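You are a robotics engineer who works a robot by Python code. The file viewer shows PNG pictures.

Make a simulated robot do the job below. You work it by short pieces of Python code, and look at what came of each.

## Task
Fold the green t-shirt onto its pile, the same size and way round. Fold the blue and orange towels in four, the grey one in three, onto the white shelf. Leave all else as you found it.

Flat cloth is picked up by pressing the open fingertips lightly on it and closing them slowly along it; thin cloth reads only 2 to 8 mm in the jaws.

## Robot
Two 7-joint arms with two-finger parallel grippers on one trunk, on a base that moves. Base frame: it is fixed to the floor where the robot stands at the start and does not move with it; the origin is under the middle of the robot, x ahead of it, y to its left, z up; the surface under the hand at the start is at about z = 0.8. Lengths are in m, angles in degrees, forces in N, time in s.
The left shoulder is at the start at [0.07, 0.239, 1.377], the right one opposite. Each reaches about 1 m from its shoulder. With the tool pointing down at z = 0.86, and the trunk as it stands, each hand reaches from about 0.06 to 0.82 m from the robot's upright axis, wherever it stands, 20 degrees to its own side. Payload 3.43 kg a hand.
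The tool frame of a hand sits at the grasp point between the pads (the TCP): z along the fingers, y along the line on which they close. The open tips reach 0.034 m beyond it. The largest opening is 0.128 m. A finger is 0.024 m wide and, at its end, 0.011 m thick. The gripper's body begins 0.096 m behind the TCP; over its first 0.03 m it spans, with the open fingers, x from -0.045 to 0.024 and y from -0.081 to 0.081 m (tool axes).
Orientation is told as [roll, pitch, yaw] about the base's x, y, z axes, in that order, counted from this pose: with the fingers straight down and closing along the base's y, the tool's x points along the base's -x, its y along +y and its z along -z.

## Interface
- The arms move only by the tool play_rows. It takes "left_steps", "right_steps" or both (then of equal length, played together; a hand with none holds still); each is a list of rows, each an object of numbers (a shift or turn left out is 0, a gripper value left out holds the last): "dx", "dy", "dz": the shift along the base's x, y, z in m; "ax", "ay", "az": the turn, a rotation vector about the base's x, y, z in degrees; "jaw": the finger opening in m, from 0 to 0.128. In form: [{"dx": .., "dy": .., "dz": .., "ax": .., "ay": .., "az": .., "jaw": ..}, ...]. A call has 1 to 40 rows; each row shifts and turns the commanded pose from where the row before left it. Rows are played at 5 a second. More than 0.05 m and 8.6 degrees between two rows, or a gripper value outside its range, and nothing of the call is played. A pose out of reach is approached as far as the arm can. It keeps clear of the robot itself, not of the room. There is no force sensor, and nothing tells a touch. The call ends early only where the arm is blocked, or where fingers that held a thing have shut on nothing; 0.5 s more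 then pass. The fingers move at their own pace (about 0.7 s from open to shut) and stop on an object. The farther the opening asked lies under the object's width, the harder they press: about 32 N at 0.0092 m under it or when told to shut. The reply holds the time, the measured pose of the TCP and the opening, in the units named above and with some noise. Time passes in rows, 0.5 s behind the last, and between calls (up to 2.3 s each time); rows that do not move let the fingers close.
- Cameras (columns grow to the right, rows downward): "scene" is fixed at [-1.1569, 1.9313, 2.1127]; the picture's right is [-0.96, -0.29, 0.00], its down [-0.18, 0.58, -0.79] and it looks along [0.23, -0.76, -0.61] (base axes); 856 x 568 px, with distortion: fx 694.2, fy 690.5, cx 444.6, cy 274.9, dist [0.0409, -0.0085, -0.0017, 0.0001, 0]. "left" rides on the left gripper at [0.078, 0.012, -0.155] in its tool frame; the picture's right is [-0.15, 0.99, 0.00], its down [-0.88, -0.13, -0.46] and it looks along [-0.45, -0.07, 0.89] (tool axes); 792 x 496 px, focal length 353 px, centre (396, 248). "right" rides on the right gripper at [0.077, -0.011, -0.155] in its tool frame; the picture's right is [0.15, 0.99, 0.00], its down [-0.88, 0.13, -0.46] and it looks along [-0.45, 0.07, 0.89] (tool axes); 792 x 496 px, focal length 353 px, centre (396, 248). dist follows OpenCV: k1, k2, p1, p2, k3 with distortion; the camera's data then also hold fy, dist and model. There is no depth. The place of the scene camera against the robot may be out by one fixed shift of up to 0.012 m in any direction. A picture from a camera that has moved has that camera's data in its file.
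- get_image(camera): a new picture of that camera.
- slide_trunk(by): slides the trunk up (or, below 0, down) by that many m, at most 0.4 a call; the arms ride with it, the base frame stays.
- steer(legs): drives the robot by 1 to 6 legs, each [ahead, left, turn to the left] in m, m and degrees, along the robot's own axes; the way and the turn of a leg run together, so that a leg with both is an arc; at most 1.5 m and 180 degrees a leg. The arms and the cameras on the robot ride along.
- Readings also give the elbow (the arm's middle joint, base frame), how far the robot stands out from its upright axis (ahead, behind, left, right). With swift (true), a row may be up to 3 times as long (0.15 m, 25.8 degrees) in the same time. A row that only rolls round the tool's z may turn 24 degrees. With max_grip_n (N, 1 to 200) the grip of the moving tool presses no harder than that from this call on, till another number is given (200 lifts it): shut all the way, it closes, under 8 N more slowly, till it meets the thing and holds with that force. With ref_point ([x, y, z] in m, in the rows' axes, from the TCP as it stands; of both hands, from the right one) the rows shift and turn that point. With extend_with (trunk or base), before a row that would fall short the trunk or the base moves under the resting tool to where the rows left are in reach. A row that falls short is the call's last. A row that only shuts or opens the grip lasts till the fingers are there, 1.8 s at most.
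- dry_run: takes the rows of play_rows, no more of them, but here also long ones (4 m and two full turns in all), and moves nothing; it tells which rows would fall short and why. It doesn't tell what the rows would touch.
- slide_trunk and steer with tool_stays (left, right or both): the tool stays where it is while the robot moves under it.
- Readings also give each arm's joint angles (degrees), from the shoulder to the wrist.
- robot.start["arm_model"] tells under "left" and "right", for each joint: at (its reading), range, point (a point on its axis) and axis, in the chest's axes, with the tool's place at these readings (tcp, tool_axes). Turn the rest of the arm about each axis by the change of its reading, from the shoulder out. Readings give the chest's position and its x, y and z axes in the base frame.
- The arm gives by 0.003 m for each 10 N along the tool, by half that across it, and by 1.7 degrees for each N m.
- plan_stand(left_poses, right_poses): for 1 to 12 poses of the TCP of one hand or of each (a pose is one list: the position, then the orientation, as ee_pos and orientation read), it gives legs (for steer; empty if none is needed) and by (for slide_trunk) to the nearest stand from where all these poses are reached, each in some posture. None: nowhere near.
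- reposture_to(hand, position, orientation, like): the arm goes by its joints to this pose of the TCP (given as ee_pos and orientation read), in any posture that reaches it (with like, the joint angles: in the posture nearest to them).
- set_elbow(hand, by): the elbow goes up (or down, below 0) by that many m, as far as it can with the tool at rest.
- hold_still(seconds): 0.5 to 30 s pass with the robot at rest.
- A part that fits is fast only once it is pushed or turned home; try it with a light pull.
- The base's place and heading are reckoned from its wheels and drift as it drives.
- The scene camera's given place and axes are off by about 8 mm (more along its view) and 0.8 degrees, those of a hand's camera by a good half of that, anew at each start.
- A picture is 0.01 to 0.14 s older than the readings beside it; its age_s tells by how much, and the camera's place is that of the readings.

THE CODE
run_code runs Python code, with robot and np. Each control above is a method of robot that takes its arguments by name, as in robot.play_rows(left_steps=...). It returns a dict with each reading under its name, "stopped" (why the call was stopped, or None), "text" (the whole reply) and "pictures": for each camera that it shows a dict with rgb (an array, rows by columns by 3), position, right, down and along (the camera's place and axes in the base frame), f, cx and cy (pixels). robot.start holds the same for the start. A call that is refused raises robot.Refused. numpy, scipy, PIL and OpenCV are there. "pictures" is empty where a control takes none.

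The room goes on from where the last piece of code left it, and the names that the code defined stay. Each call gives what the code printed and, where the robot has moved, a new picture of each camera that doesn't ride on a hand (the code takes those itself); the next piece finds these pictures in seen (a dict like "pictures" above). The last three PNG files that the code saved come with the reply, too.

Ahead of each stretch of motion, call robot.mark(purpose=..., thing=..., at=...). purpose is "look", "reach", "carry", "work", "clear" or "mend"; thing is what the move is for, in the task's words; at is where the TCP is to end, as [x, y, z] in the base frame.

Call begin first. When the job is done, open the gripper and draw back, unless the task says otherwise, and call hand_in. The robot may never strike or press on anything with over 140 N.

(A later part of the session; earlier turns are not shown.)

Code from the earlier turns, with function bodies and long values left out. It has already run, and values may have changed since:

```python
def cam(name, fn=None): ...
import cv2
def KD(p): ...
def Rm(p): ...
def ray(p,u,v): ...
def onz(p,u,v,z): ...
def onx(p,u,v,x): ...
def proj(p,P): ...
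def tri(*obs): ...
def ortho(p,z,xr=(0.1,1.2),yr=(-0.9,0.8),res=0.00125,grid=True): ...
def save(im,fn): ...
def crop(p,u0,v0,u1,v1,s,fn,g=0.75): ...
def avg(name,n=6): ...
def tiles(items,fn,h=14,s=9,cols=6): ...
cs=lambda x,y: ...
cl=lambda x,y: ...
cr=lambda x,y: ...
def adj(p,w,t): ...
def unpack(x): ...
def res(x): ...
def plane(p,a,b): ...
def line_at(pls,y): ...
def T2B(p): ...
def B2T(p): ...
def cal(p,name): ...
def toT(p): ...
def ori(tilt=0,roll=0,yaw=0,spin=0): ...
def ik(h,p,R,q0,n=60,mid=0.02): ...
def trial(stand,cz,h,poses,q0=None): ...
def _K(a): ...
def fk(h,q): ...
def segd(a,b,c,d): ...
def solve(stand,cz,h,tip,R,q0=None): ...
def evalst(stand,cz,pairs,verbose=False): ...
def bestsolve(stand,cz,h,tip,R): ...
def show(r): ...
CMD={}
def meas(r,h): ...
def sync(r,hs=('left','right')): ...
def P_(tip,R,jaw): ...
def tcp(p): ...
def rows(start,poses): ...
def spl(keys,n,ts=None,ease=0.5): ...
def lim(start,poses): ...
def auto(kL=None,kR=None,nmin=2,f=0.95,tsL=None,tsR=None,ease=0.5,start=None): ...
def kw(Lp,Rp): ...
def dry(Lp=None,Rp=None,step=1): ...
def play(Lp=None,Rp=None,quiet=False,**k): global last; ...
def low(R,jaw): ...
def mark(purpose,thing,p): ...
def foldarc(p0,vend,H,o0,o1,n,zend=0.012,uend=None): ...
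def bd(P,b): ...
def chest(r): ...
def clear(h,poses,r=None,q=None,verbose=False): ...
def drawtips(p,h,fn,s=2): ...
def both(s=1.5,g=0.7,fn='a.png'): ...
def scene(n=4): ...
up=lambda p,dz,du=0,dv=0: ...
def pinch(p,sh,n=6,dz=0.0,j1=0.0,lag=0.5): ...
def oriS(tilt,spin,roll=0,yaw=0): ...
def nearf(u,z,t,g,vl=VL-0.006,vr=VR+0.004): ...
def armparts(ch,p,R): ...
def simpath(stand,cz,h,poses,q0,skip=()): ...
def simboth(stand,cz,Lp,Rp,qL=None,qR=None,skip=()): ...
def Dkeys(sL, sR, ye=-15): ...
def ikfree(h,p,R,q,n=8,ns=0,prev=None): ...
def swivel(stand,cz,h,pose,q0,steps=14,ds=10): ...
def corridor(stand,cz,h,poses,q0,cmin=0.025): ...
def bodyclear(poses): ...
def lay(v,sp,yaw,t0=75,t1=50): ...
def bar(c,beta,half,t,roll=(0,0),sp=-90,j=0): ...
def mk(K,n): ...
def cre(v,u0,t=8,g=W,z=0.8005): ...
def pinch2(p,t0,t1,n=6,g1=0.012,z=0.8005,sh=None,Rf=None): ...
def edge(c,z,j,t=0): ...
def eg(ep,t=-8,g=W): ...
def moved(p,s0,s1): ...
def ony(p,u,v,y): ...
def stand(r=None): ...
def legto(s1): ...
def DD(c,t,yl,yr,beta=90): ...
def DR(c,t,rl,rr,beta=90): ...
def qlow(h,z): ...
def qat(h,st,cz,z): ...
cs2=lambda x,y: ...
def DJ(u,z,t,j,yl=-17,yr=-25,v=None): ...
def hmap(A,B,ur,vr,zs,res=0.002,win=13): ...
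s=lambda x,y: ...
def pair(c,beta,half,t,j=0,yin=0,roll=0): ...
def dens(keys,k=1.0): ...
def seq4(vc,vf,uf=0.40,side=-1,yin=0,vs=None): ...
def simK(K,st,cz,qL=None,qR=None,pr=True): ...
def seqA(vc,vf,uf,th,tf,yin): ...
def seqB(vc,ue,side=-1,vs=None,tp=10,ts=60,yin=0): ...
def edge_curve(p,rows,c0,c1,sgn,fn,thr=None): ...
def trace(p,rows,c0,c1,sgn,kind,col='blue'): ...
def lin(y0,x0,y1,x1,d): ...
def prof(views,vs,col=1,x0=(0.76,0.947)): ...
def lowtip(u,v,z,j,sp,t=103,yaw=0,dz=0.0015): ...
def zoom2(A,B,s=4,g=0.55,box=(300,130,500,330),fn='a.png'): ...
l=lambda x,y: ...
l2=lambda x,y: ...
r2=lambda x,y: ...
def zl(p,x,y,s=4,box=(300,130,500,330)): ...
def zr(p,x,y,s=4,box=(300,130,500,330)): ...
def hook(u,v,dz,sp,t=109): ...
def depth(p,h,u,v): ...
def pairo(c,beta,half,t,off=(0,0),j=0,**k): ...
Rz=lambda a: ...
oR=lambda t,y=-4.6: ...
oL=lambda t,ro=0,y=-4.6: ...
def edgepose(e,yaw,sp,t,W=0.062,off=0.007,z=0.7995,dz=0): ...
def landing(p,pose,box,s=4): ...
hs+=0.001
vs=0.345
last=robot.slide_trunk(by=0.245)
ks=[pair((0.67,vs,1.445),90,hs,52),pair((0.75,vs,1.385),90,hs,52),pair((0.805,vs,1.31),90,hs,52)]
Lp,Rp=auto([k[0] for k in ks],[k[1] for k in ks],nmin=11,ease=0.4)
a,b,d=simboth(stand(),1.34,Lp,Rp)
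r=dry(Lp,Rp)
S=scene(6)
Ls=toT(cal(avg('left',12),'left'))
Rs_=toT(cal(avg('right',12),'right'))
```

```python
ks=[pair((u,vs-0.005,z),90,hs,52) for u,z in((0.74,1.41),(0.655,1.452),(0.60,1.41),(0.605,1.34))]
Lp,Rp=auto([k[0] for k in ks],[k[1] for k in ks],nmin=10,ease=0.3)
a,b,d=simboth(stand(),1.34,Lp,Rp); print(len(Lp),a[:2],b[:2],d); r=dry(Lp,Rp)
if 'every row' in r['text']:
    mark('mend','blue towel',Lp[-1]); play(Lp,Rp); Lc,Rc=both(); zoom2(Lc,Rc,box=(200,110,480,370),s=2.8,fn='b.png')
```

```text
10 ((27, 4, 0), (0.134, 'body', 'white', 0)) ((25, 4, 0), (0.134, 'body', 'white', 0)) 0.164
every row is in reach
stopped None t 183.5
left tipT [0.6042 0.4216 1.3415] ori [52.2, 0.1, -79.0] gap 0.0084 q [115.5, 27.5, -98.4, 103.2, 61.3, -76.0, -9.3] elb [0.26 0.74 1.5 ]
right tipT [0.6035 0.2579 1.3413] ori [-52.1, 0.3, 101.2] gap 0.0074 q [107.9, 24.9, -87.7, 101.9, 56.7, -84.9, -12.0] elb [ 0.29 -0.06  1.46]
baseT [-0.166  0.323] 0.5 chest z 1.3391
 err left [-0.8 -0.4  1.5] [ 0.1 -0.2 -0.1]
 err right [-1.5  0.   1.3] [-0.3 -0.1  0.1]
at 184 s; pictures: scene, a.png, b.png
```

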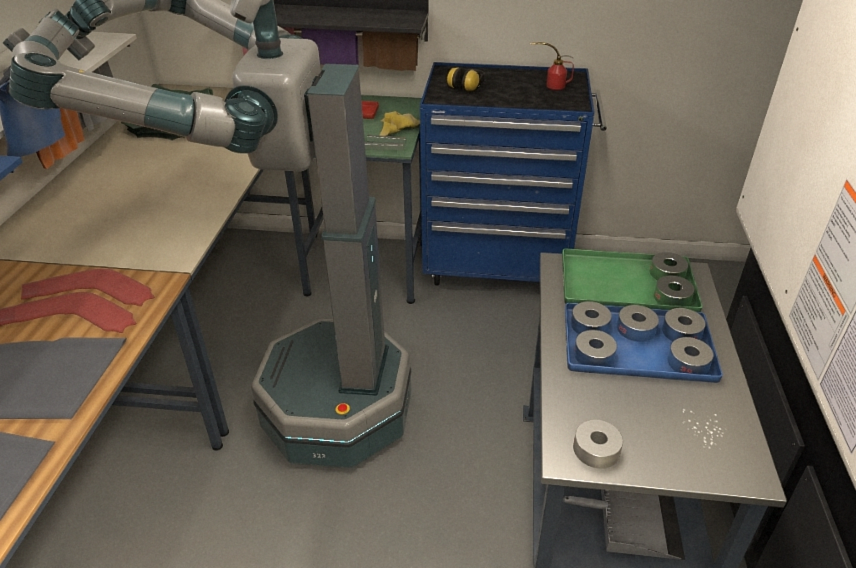

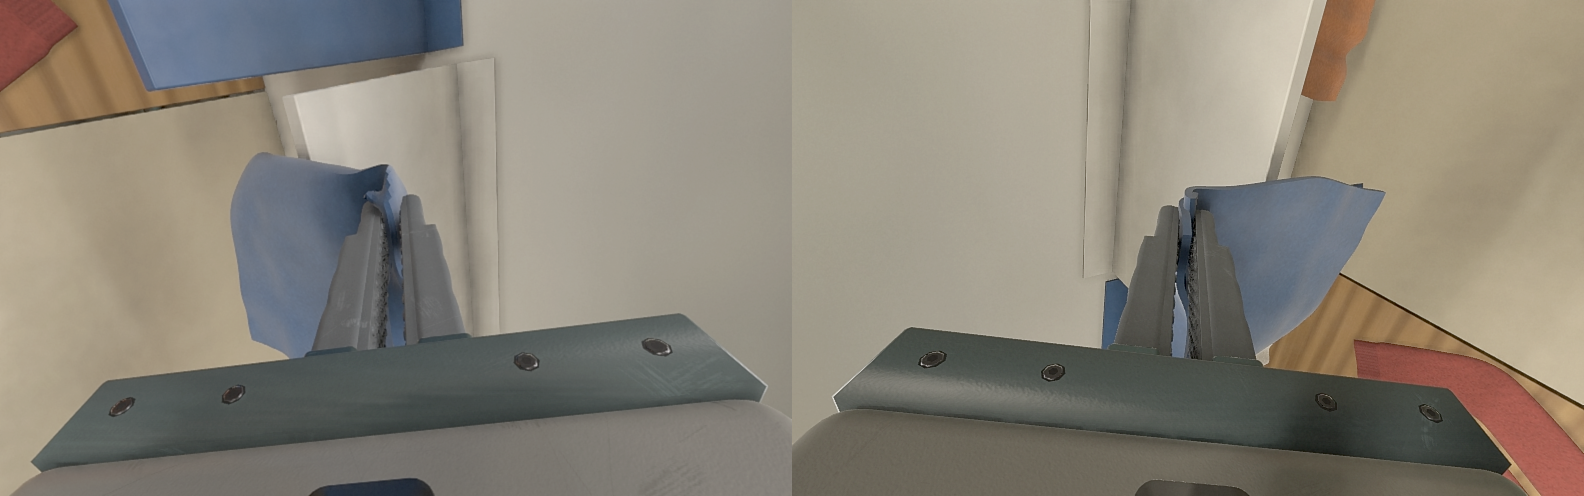

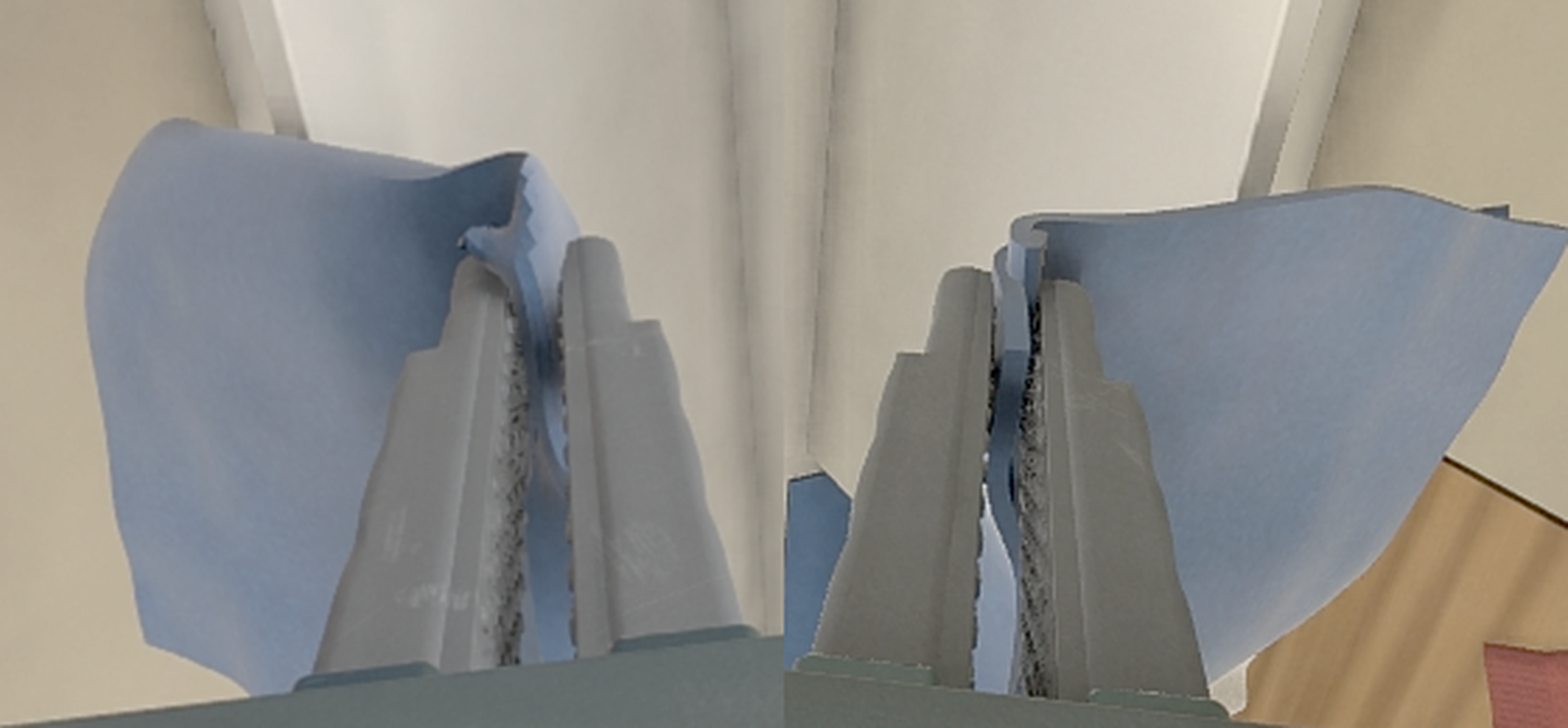

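```python
vs=0.34
ks=[pair((u,vs,z),90,hs,t) for u,z,t in((0.645,1.305,54),(0.73,1.29,56),(0.825,1.305,56))]
Lp,Rp=auto([k[0] for k in ks],[k[1] for k in ks],nmin=10,ease=0.4)
a,b,d=simboth(stand(),1.34,Lp,Rp); print(len(Lp),a[:2],b[:2],d); r=dry(Lp,Rp)
def shelfmap(ur=(0.60,0.90),vr=(0.18,0.52),z=1.222,fn='b.png',n=4):
    A=toT(cal(avg('left',n),'left')); B=toT(cal(avg('right',n),'right'))
    save((255*(np.hstack([A['rgb'],B['rgb']])/255.)**0.7).astype(np.uint8),'a.png')
    save(np.hstack([ortho(A,z,ur,vr,0.0005),ortho(B,z,ur,vr,0.0005)]),fn); return A,B
if 'every row' in r['text']:
    mark('work','blue towel',Lp[-1]); play(Lp,Rp); Ls,Rs_=shelfmap()
```

```text
10 ((22, 4, 9), (0.081, 'body', 'white', 7)) ((21, 4, 9), (0.081, 'body', 'white', 7)) 0.164
every row is in reach
stopped None t 189.2
left tipT [0.8248 0.4213 1.3059] ori [56.0, 0.1, -78.9] gap 0.0084 q [103.4, 10.8, -98.6, 52.3, 61.4, -53.4, -35.9] elb [0.32 0.62 1.43]
right tipT [0.8253 0.2575 1.306 ] ori [-55.9, 0.2, 101.0] gap 0.0074 q [99.7, 8.5, -89.0, 50.2, 54.3, -58.2, -37.9] elb [0.33 0.06 1.41]
baseT [-0.166  0.323] 0.5 chest z 1.3397
 err left [-0.2 -0.8  0.9] [ 0.1 -0.  -0. ]
 err right [ 0.3 -0.4  1. ] [-0.2  0.1 -0.1]
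at 189 s; pictures: scene, a.png, b.png
```

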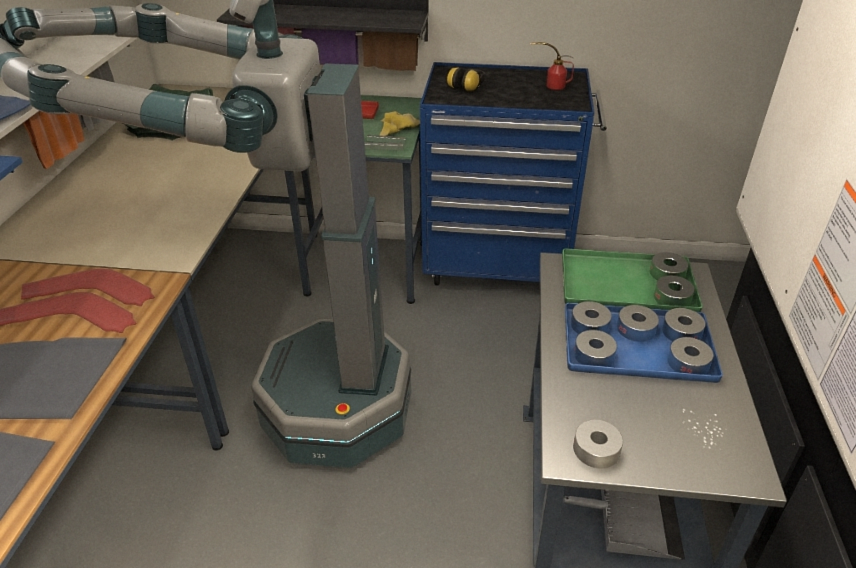

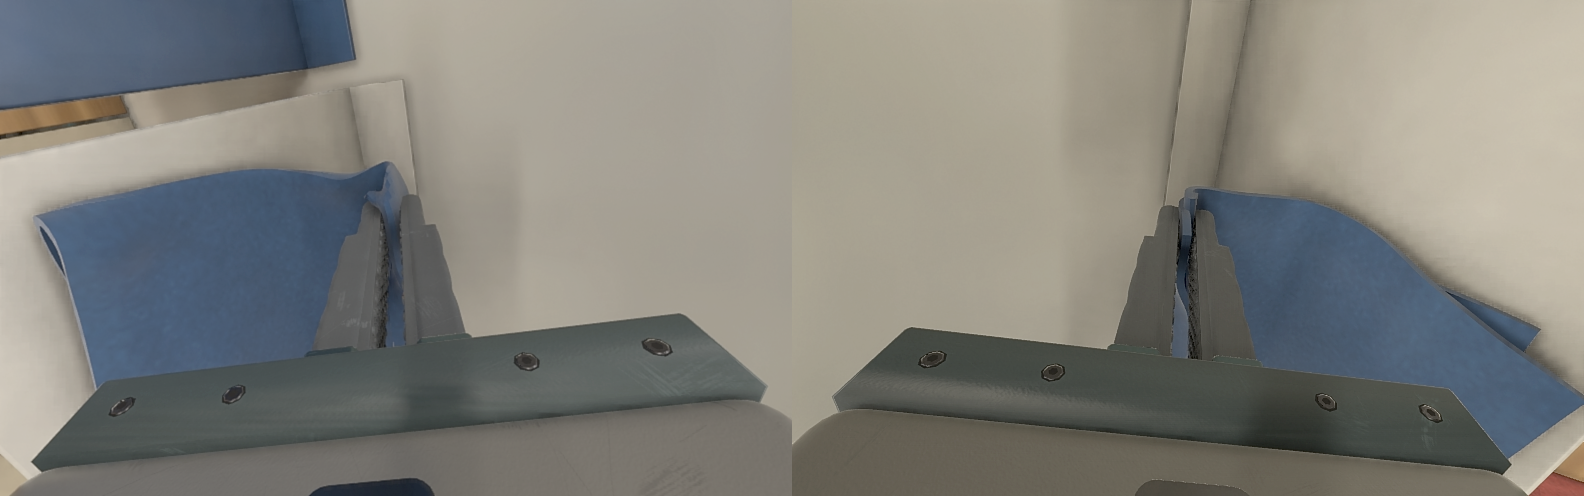

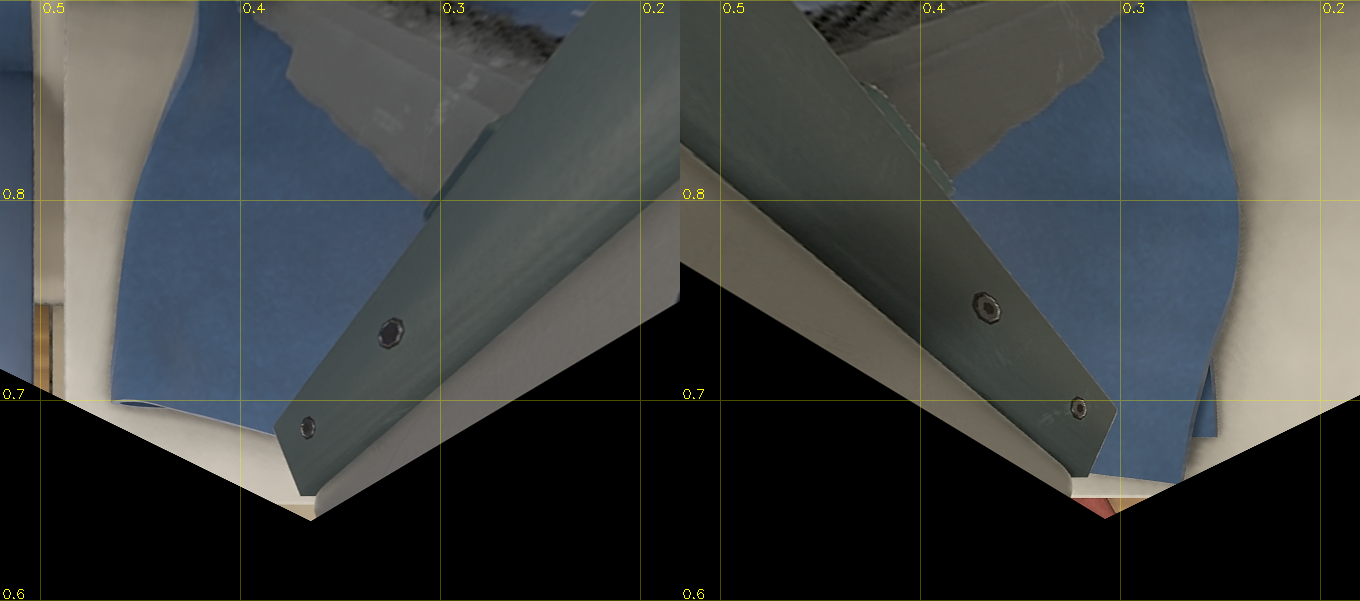

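```python
kL=[P_((0.825,0.428,1.312),ori(57,0,0,-90),0)]; kR=[P_((0.842,0.265,1.322),ori(60,0,0,90),0)]
kL+=[P_((0.815,0.431,1.288),ori(52,0,0,-90),0),P_((0.785,0.433,1.275),ori(45,0,0,-90),0)]
kR+=[P_((0.818,0.268,1.292),ori(52,0,0,90),0),P_((0.780,0.270,1.275),ori(45,0,0,90),0)]
ts=[0,2,4.3,6.5]
Lp,Rp=auto(kL,kR,nmin=7,tsL=ts,tsR=ts,ease=0.0)
a,b,d=simboth(stand(),1.34,Lp,Rp); print(len(Lp),a[:2],b[:2],d); r=dry(Lp,Rp)
if 'every row' in r['text']:
    mark('work','blue towel',Lp[-1]); play(Lp,Rp); Ls,Rs_=shelfmap()
```

```text
7 ((23, 4, 4), (0.084, 'body', 'white', 4)) ((16, 4, 1), (0.088, 'body', 'white', 4)) 0.163
every row is in reach
stopped None t 191.2
left tipT [0.7845 0.4328 1.2763] ori [45.3, 0.2, -78.9] gap 0.0084 q [104.2, 13.0, -98.1, 55.7, 71.0, -61.1, -40.6] elb [0.31 0.63 1.44]
right tipT [0.7803 0.2695 1.2759] ori [-45.4, 0.2, 101.3] gap 0.0072 q [100.0, 9.0, -88.1, 54.0, 62.2, -67.1, -39.9] elb [0.33 0.05 1.42]
baseT [-0.166  0.323] 0.5 chest z 1.3401
 err left [-0.5 -0.2  1.3] [ 0.2 -0.3 -0. ]
 err right [ 0.3 -0.5  0.9] [-0.2 -0.4  0.2]
at 191 s; pictures: scene, a.png, b.png
```

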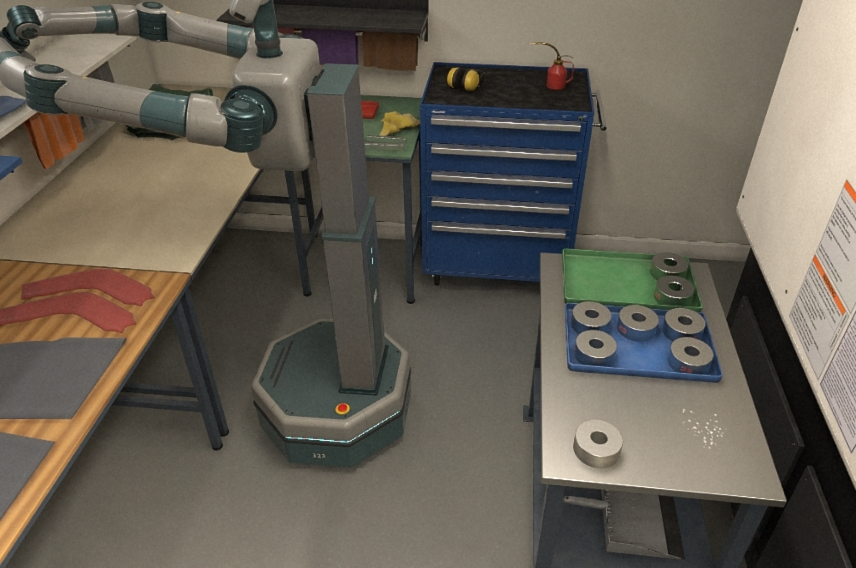

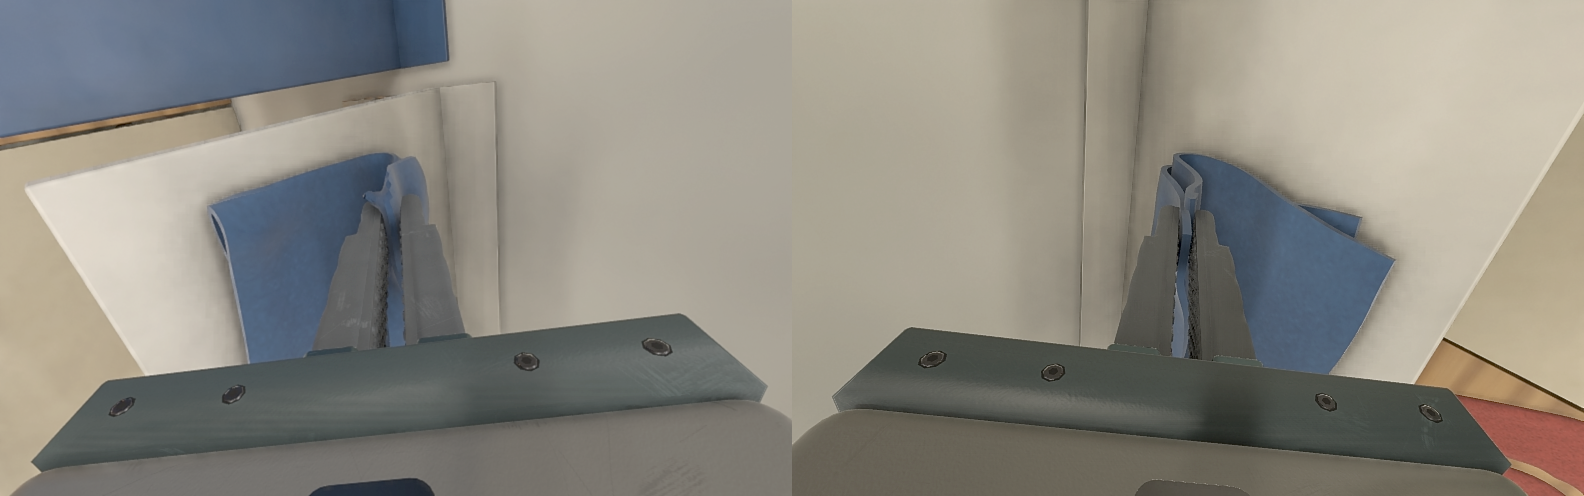

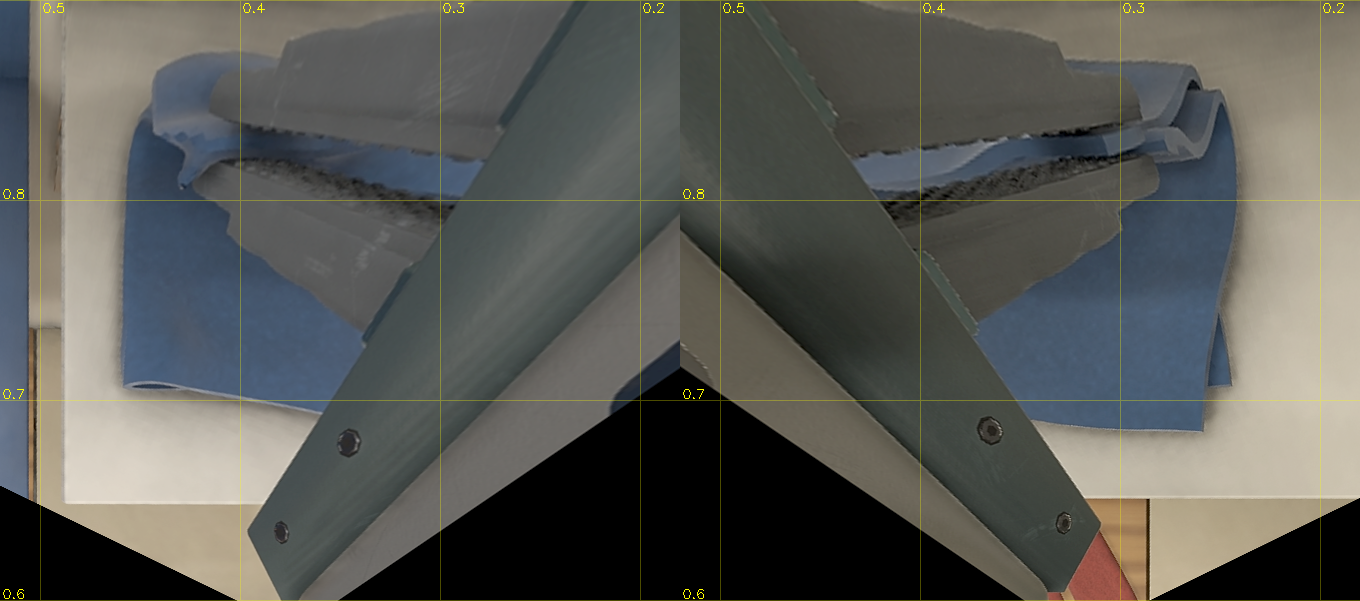

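```python
kL=[P_((0.762,0.433,1.253),ori(36,0,0,-90),0)]; kR=[P_((0.753,0.270,1.251),ori(36,0,0,90),0)]
Lp,Rp=auto(kL,kR,nmin=3,ease=0.3)
def openlow(p,js,j0=0.008,t=36,du=0):
    "lower finger keeps its height and draws back; upper finger keeps its u"
    c,s=np.cos(np.radians(t)),np.sin(np.radians(t))
    return [P_(p[0]+[-(j-j0)/2*c+du*(i+1)/len(js),0,(j-j0)/2*s],p[1],j) for i,j in enumerate(js)]
oLp=openlow(Lp[-1],(0.02,0.034,0.048)); oRp=openlow(Rp[-1],(0.02,0.034,0.048))
a,b,d=simboth(stand(),1.34,Lp+oLp,Rp+oRp); print(len(Lp),a[:2],b[:2],d); r=dry(Lp+oLp,Rp+oRp)
if 'every row' in r['text']:
    mark('work','blue towel',Lp[-1]); play(Lp,Rp,quiet=True); A2=both(fn='c.png')
    mark('clear','blue towel',oLp[-1]); play(oLp,oRp); Ls,Rs_=shelfmap(); zoom2(Ls,Rs_,box=(230,120,490,360),s=3,fn='b.png')
```

```text
3 ((21, 4, 2), (0.091, 'body', 'white', 0)) ((21, 4, 2), (0.091, 'body', 'white', 0)) 0.163
every row is in reach
stopped None t 194.6
left tipT [0.7449 0.4334 1.2665] ori [36.1, -0.1, -78.6] gap 0.0482 q [104.8, 13.7, -95.6, 57.0, 77.6, -69.8, -43.5] elb [0.31 0.64 1.45]
right tipT [0.7359 0.2693 1.2633] ori [-36.0, 0.0, 101.0] gap 0.0482 q [100.5, 10.0, -85.7, 56.8, 68.4, -76.2, -41.2] elb [0.32 0.05 1.42]
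baseT [-0.166  0.323] 0.5 chest z 1.3401
 err left [-0.9  0.4  1.8] [-0.1 -0.1  0.3]
 err right [-0.9 -0.7  0.5] [-0.  -0.  -0.1]
at 195 s; pictures: scene, c.png, a.png, b.png
```

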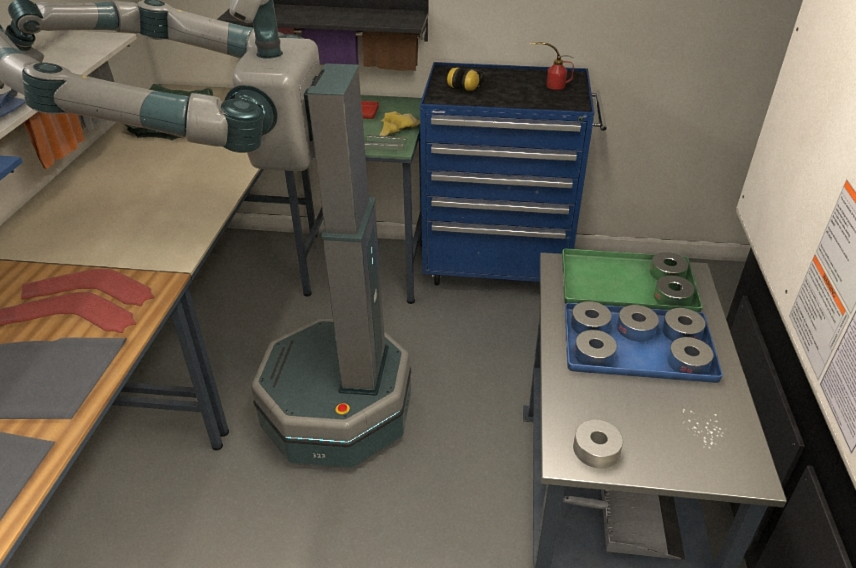

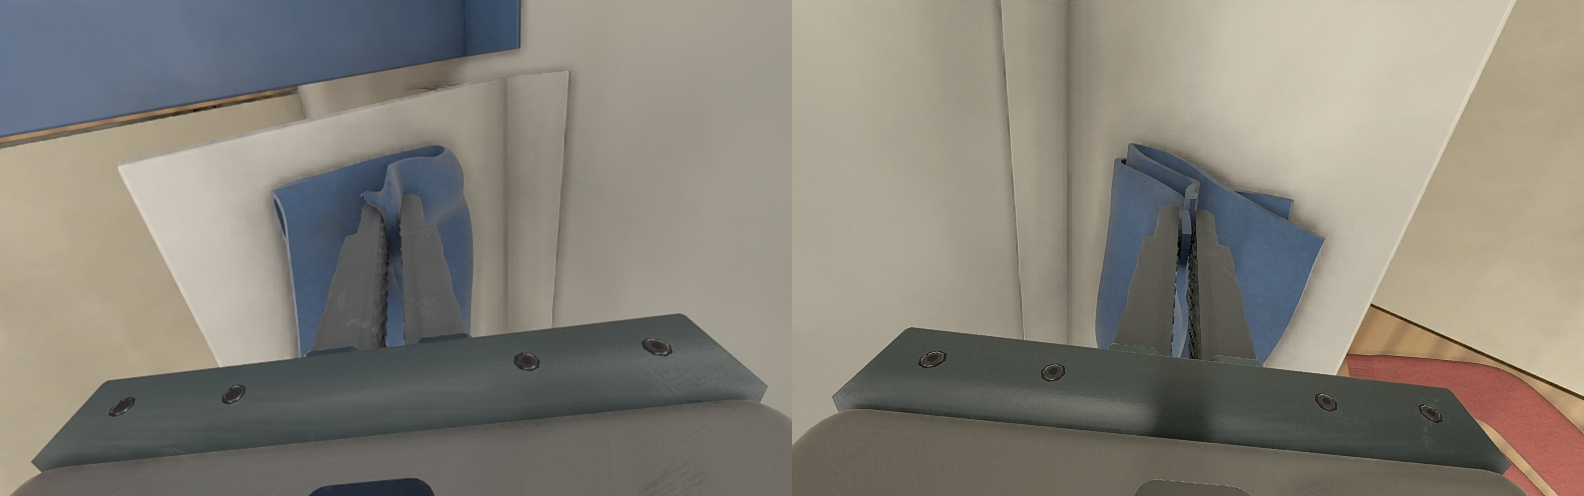

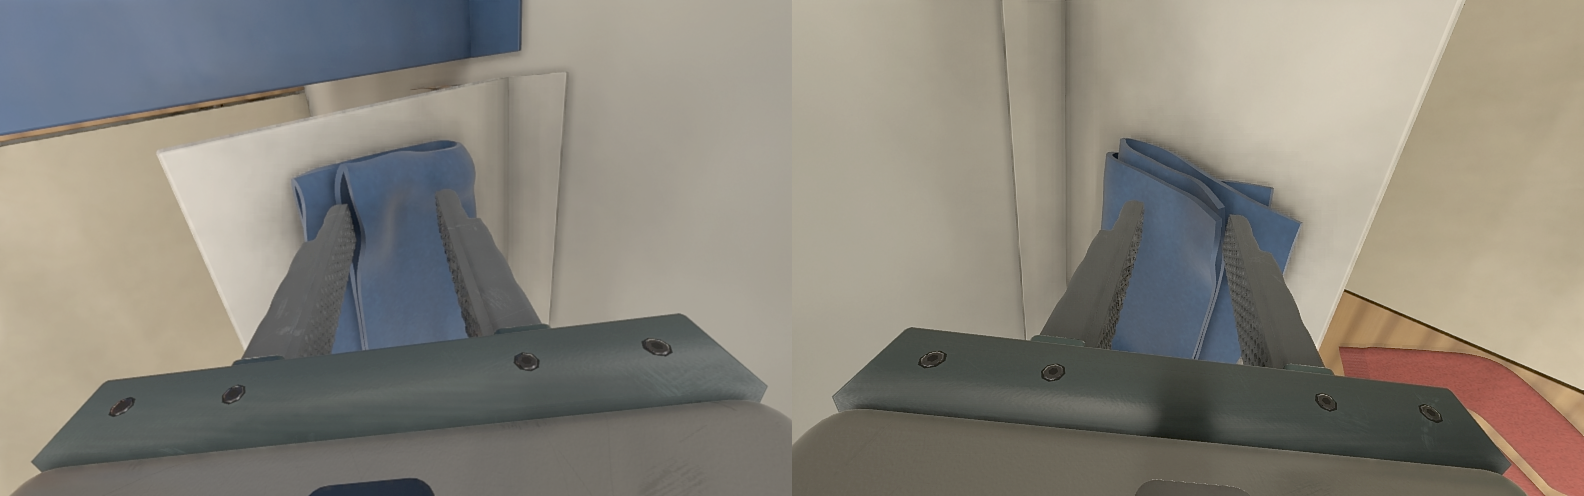

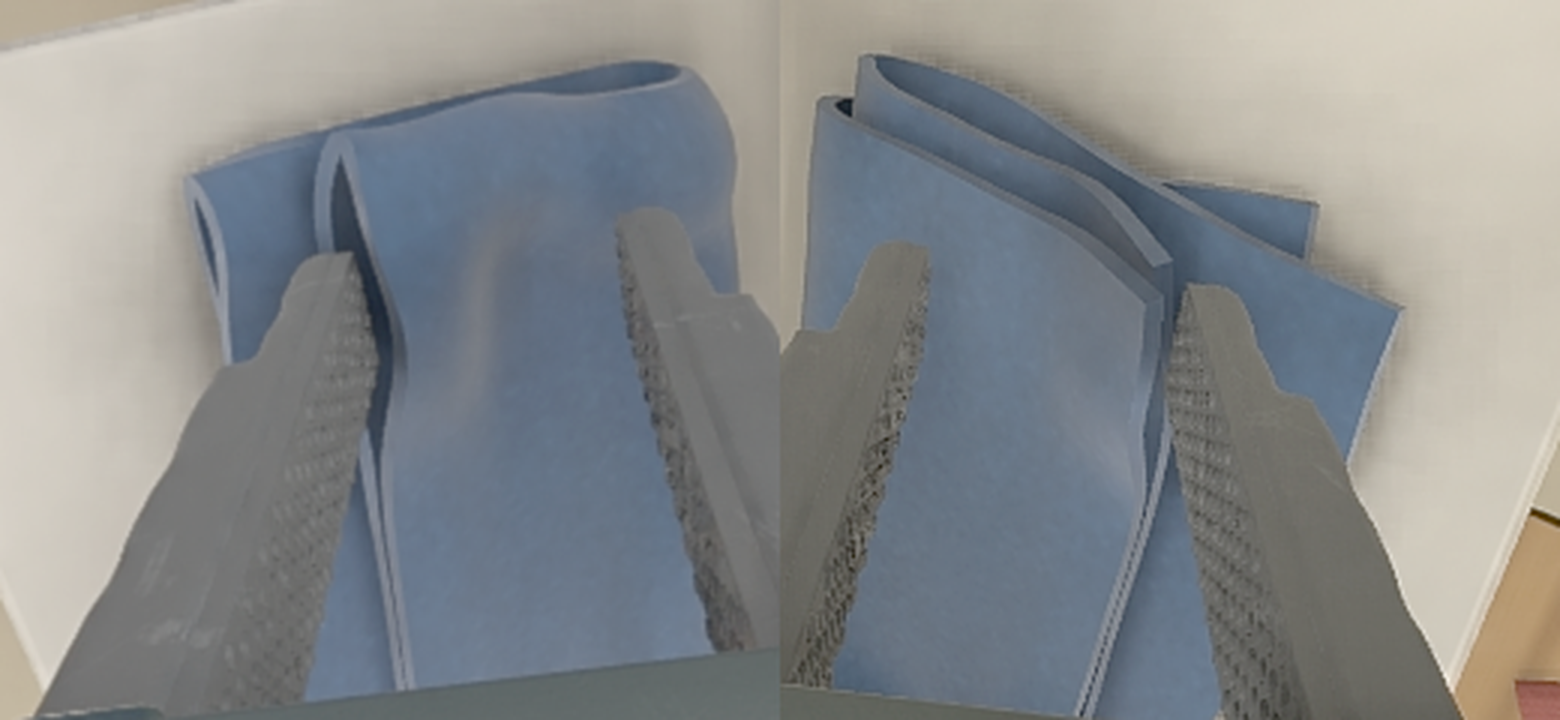

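```python
bx=(230,120,490,360); a_=lambda x,y:zl(Ls,x,y,3,bx); b_=lambda x,y:zr(Rs_,x,y,3,bx)
print(Ls['position'],Rs_['position'])
# the top edge seen from both cameras: fit a line
for z in (1.23,1.24,1.25,1.26):
    print(z,'L',[onz(*a_(x,y),z).round(3)[:2] for x,y in((340,135),(398,360),(385,500),(405,685))],'R',[onz(*b_(x,y),z).round(3)[:2] for x,y in((1160,265),(1150,300),(1148,500),(1085,712))])
print('lower',onz(*a_(188,178),1.225),onz(*b_(1403,308),1.225),onz(*b_(1318,205),1.22))
for z in (1.23,1.24): print('fold',z,onz(*a_(690,68),z),onz(*a_(737,160),z),onz(*b_(860,57),z),onz(*b_(819,98),z),onz(*b_(805,320),z))
S=scene(6); crop(S,0,70,70,140,12,'b.png',0.7)
```

```text
[0.64214932 0.50778232 1.42597109] [0.63434157 0.18913303 1.42313015]
1.23 L [array([0.737, 0.46 ]), array([0.74 , 0.408]), array([0.729, 0.375]), array([0.723, 0.321])] R [array([0.734, 0.265]), array([0.735, 0.274]), array([0.725, 0.321]), array([0.729, 0.392])]
1.24 L [array([0.732, 0.462]), array([0.735, 0.413]), array([0.725, 0.382]), array([0.719, 0.331])] R [array([0.729, 0.261]), array([0.73, 0.27]), array([0.72 , 0.315]), array([0.724, 0.381])]
1.25 L [array([0.728, 0.465]), array([0.73 , 0.418]), array([0.72 , 0.389]), array([0.715, 0.34 ])] R [array([0.724, 0.258]), array([0.724, 0.265]), array([0.715, 0.308]), array([0.719, 0.371])]
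1.26 L [array([0.723, 0.467]), array([0.725, 0.423]), array([0.716, 0.396]), array([0.711, 0.35 ])] R [array([0.719, 0.254]), array([0.719, 0.261]), array([0.711, 0.301]), array([0.715, 0.36 ])]
lower [0.70609995 0.4592252  1.225     ] [0.68322578 0.25787465 1.225     ] [0.70695098 0.24522864 1.22      ]
fold 1.23 [0.83623536 0.45093343 1.23      ] [0.85167071 0.42299723 1.23      ] [0.82713452 0.2424141  1.23      ] [0.84084363 0.25588051 1.23      ] [0.84236049 0.31959262 1.23      ]
fold 1.24 [0.82633155 0.45383432 1.24      ] [0.84097926 0.42732364 1.24      ] [0.81715198 0.23965528 1.24      ] [0.83015125 0.25242443 1.24      ] [0.83158957 0.31283761 1.24      ]
at 195 s; pictures: b.png
```

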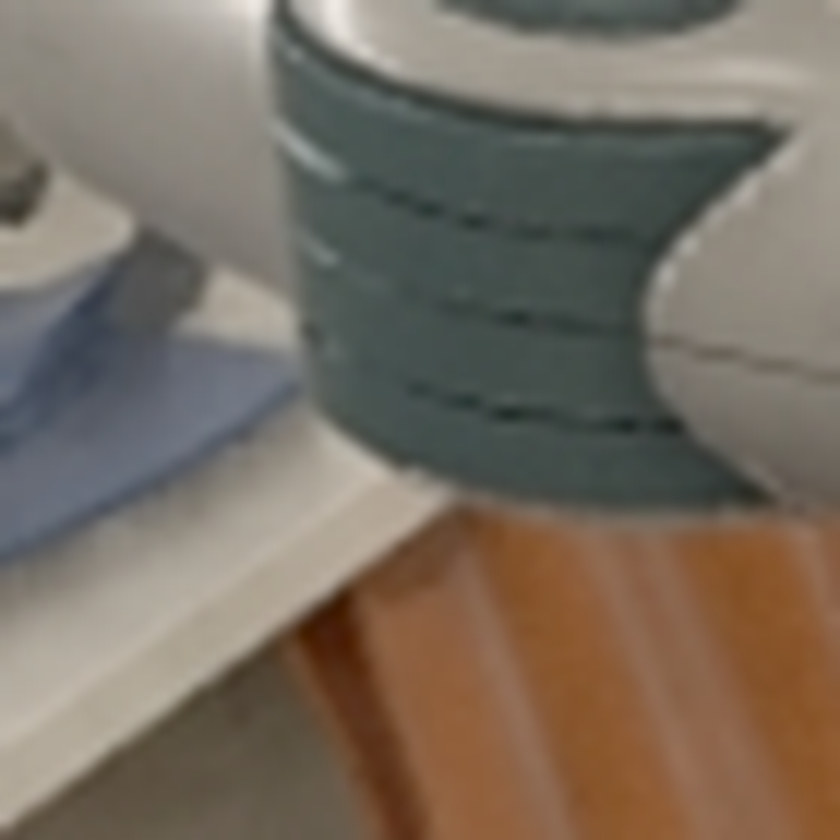

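```python
S=scene(16); im=cv2.resize(S['rgb'][80:130,0:50],None,fx=18,fy=18,interpolation=cv2.INTER_CUBIC); im=(255*(im/255.)**0.7).astype(np.uint8)
f=lambda P:((proj(S,P)-[0,80]+.5)*18-.5).astype(np.int32)
for z,c in((1.23,(255,0,0)),(1.245,(0,255,0)),(1.26,(255,255,0))):
    P=[onz(*b_(x,y),z) for x,y in((1160,265),(1150,300),(1148,500),(1085,712))]; cv2.polylines(im,[f(P)],False,c,1)
P=[onz(*b_(x,y),1.225) for x,y in((1160,180),(1403,308),(1350,470))]; cv2.polylines(im,[f(P)],False,(255,255,255),1)
cv2.polylines(im,[f([[0.648,0.2,1.217],[0.648,0.48,1.217]])],False,(255,0,255),1)
tip,R,j=meas(last,'right'); n=R[:,1]*np.sign(R[2,1]); cv2.polylines(im,[f([tip-n*(j/2+y)+R[:,0]*x for x,y in((-.012,0),(.012,0),(.012,.011),(-.012,.011))])],True,(0,255,255),1)
save(im,'a.png'); crop(Rs_,330,150,490,300,7,'b.png',0.6)
```

```text
at 195 s; pictures: a.png, b.png
```

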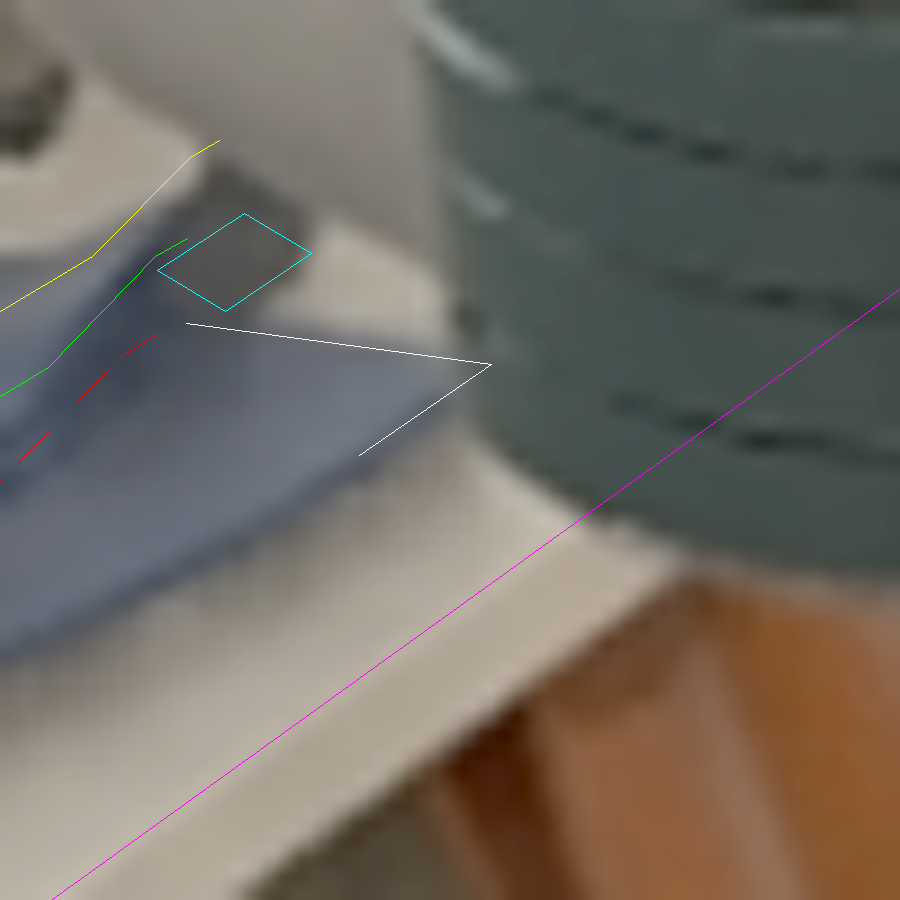

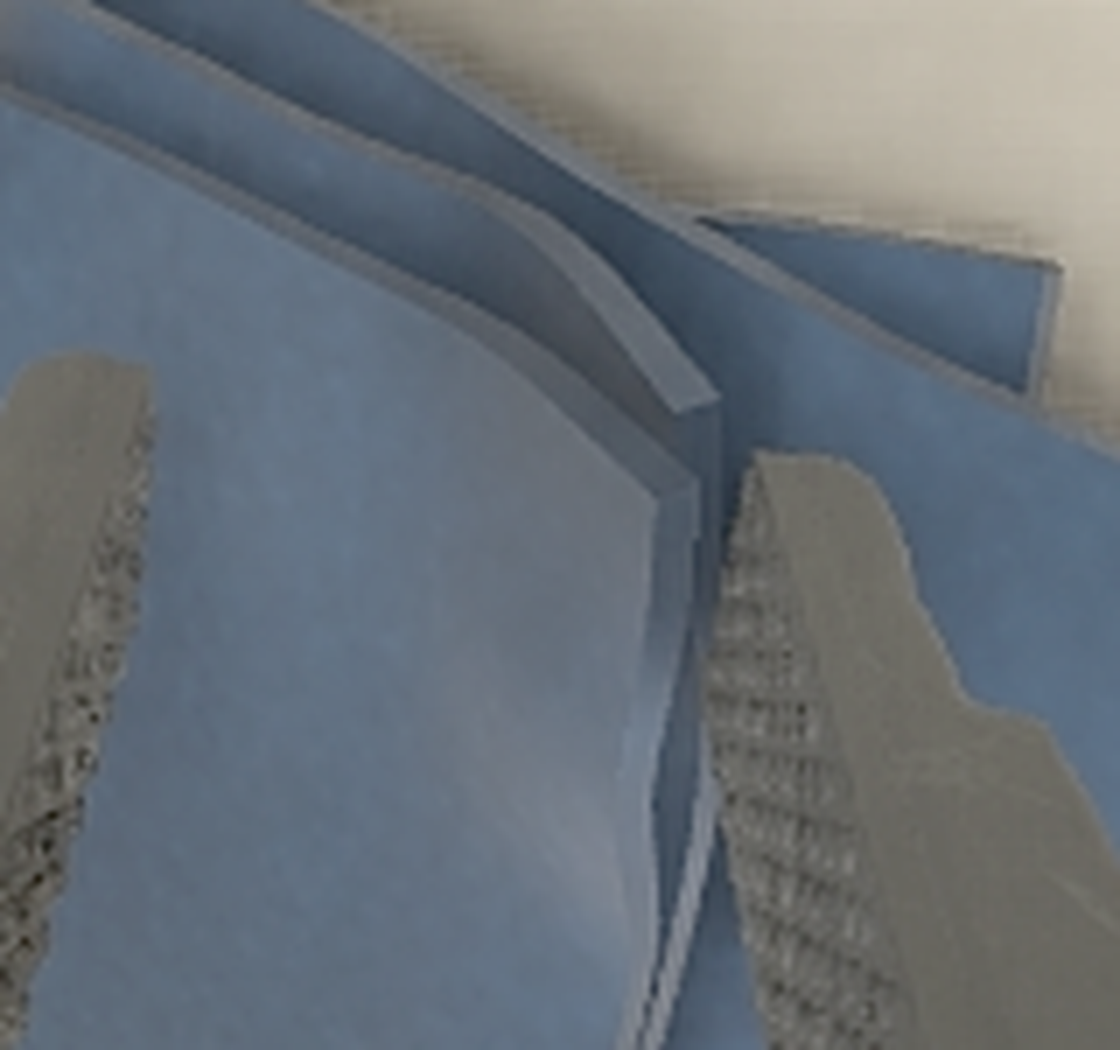

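```python
lt=lambda u,z,j,t:lowtip(u,0.272,z,j,90,t,dz=-0.0008)
Rp=[lt(0.719,1.240,0.046,43),lt(0.730,1.2375,0.042,48),lt(0.738,1.237,0.036,52)]
p=CMD['left']; Lp=[up(p,0.0,-0.012),up(p,0.003,-0.026),up(p,0.008,-0.04)]
print(lim(CMD['right'],Rp)); mark('mend','blue towel',Rp[-1]); play(Lp,Rp); Ls2,Rs2=shelfmap(); zoom2(Ls2,Rs2,box=(230,120,490,360),s=3,fn='b.png')
```

```text
(np.float64(0.22988794798159096), np.float64(0.8139534883720932))
stopped None t 196.0
left tipT [0.7047 0.4335 1.2745] ori [36.1, -0.1, -78.6] gap 0.0482 q [107.4, 18.3, -97.0, 69.2, 77.2, -71.8, -35.8] elb [0.3  0.67 1.46]
right tipT [0.7475 0.2708 1.2515] ori [-52.1, 0.0, 101.1] gap 0.036 q [98.0, 15.7, -91.0, 73.2, 50.4, -67.4, -23.6] elb [0.32 0.   1.4 ]
baseT [-0.166  0.323] 0.5 chest z 1.3395
 err left [-1.1  0.5  1.8] [-0.1 -0.1  0.3]
 err right [-1.5 -1.2  1.1] [-0.  -0.1  0. ]
at 196 s; pictures: scene, a.png, b.png
```

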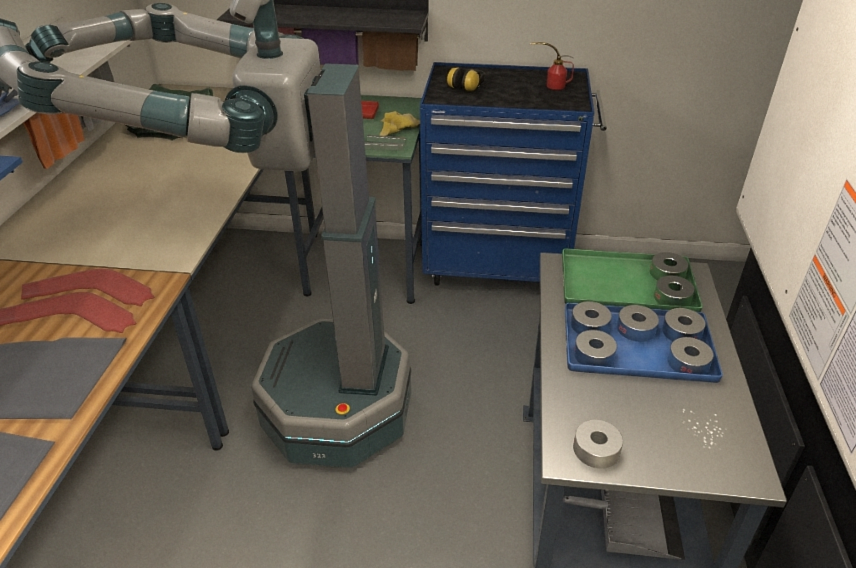

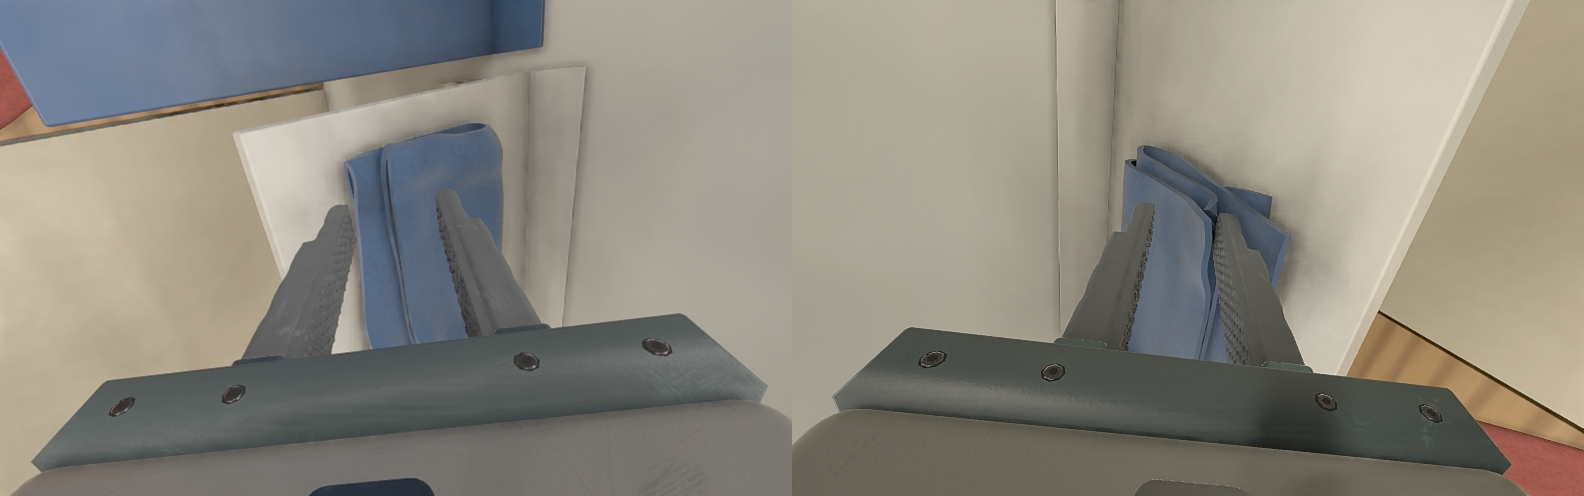

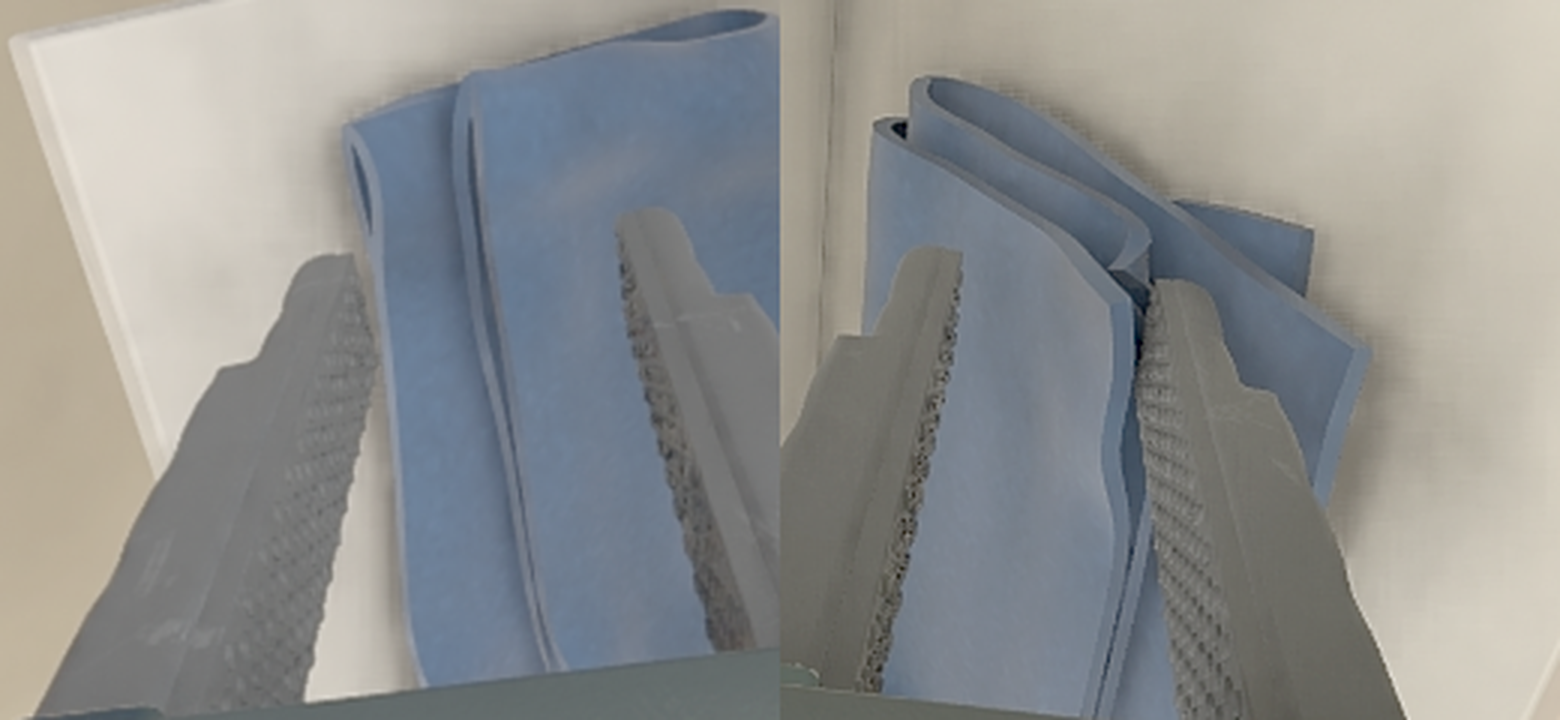

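```python
print('lower',onz(*zr(Rs2,1368,350,3,bx),1.225),onz(*zr(Rs2,1313,230,3,bx),1.22),'fold',onz(*zr(Rs2,912,82,3,bx),1.235),onz(*zr(Rs2,874,124,3,bx),1.235))
print('left top',tri(zl(Ls2,475,74,3,bx),a_(340,135)),'left low',tri(zl(Ls2,346,124,3,bx),a_(188,178)),'fold',tri(zl(Ls2,772,15,3,bx),a_(690,68)))
Rp=[lt(0.738,1.238,0.024,52),lt(0.738,1.238,0.013,52)]; Rp.append(P_(lt(0.738,1.238,0.007,52)[0],Rp[-1][1],0))
play(None,Rp); Ls3,Rs3=shelfmap(); zoom2(Ls3,Rs3,box=(230,120,490,360),s=3,fn='b.png')
```

```text
lower [0.69713354 0.25923317 1.225     ] [0.71834688 0.24552167 1.22      ] fold [0.83545816 0.24791679 1.235     ] [0.85253935 0.26323106 1.235     ]
left top (array([0.7357, 0.4618, 1.2327]), [0.0012, 0.0012]) left low (array([0.7076, 0.4579, 1.2203]), [0.0002, 0.0002]) fold (array([0.8185, 0.4578, 1.2465]), [0.0021, 0.0021])
stopped None t 197.1
left tipT [0.7045 0.4337 1.2744] ori [36.1, -0.1, -78.6] gap 0.0482 q [107.5, 18.3, -97.0, 69.4, 77.2, -71.8, -35.8] elb [0.3  0.67 1.46]
right tipT [0.7393 0.2706 1.2406] ori [-51.9, 0.1, 101.2] gap 0.0028 q [97.3, 16.6, -91.3, 75.8, 49.3, -68.0, -21.9] elb [ 0.32 -0.    1.39]
baseT [-0.166  0.323] 0.5 chest z 1.3395
 err left [-1.3  0.7  1.7] [-0.1 -0.1  0.3]
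 err right [-0.9 -1.4  0.7] [-0.1  0.1  0.1]
at 197 s; pictures: scene, a.png, b.png
```

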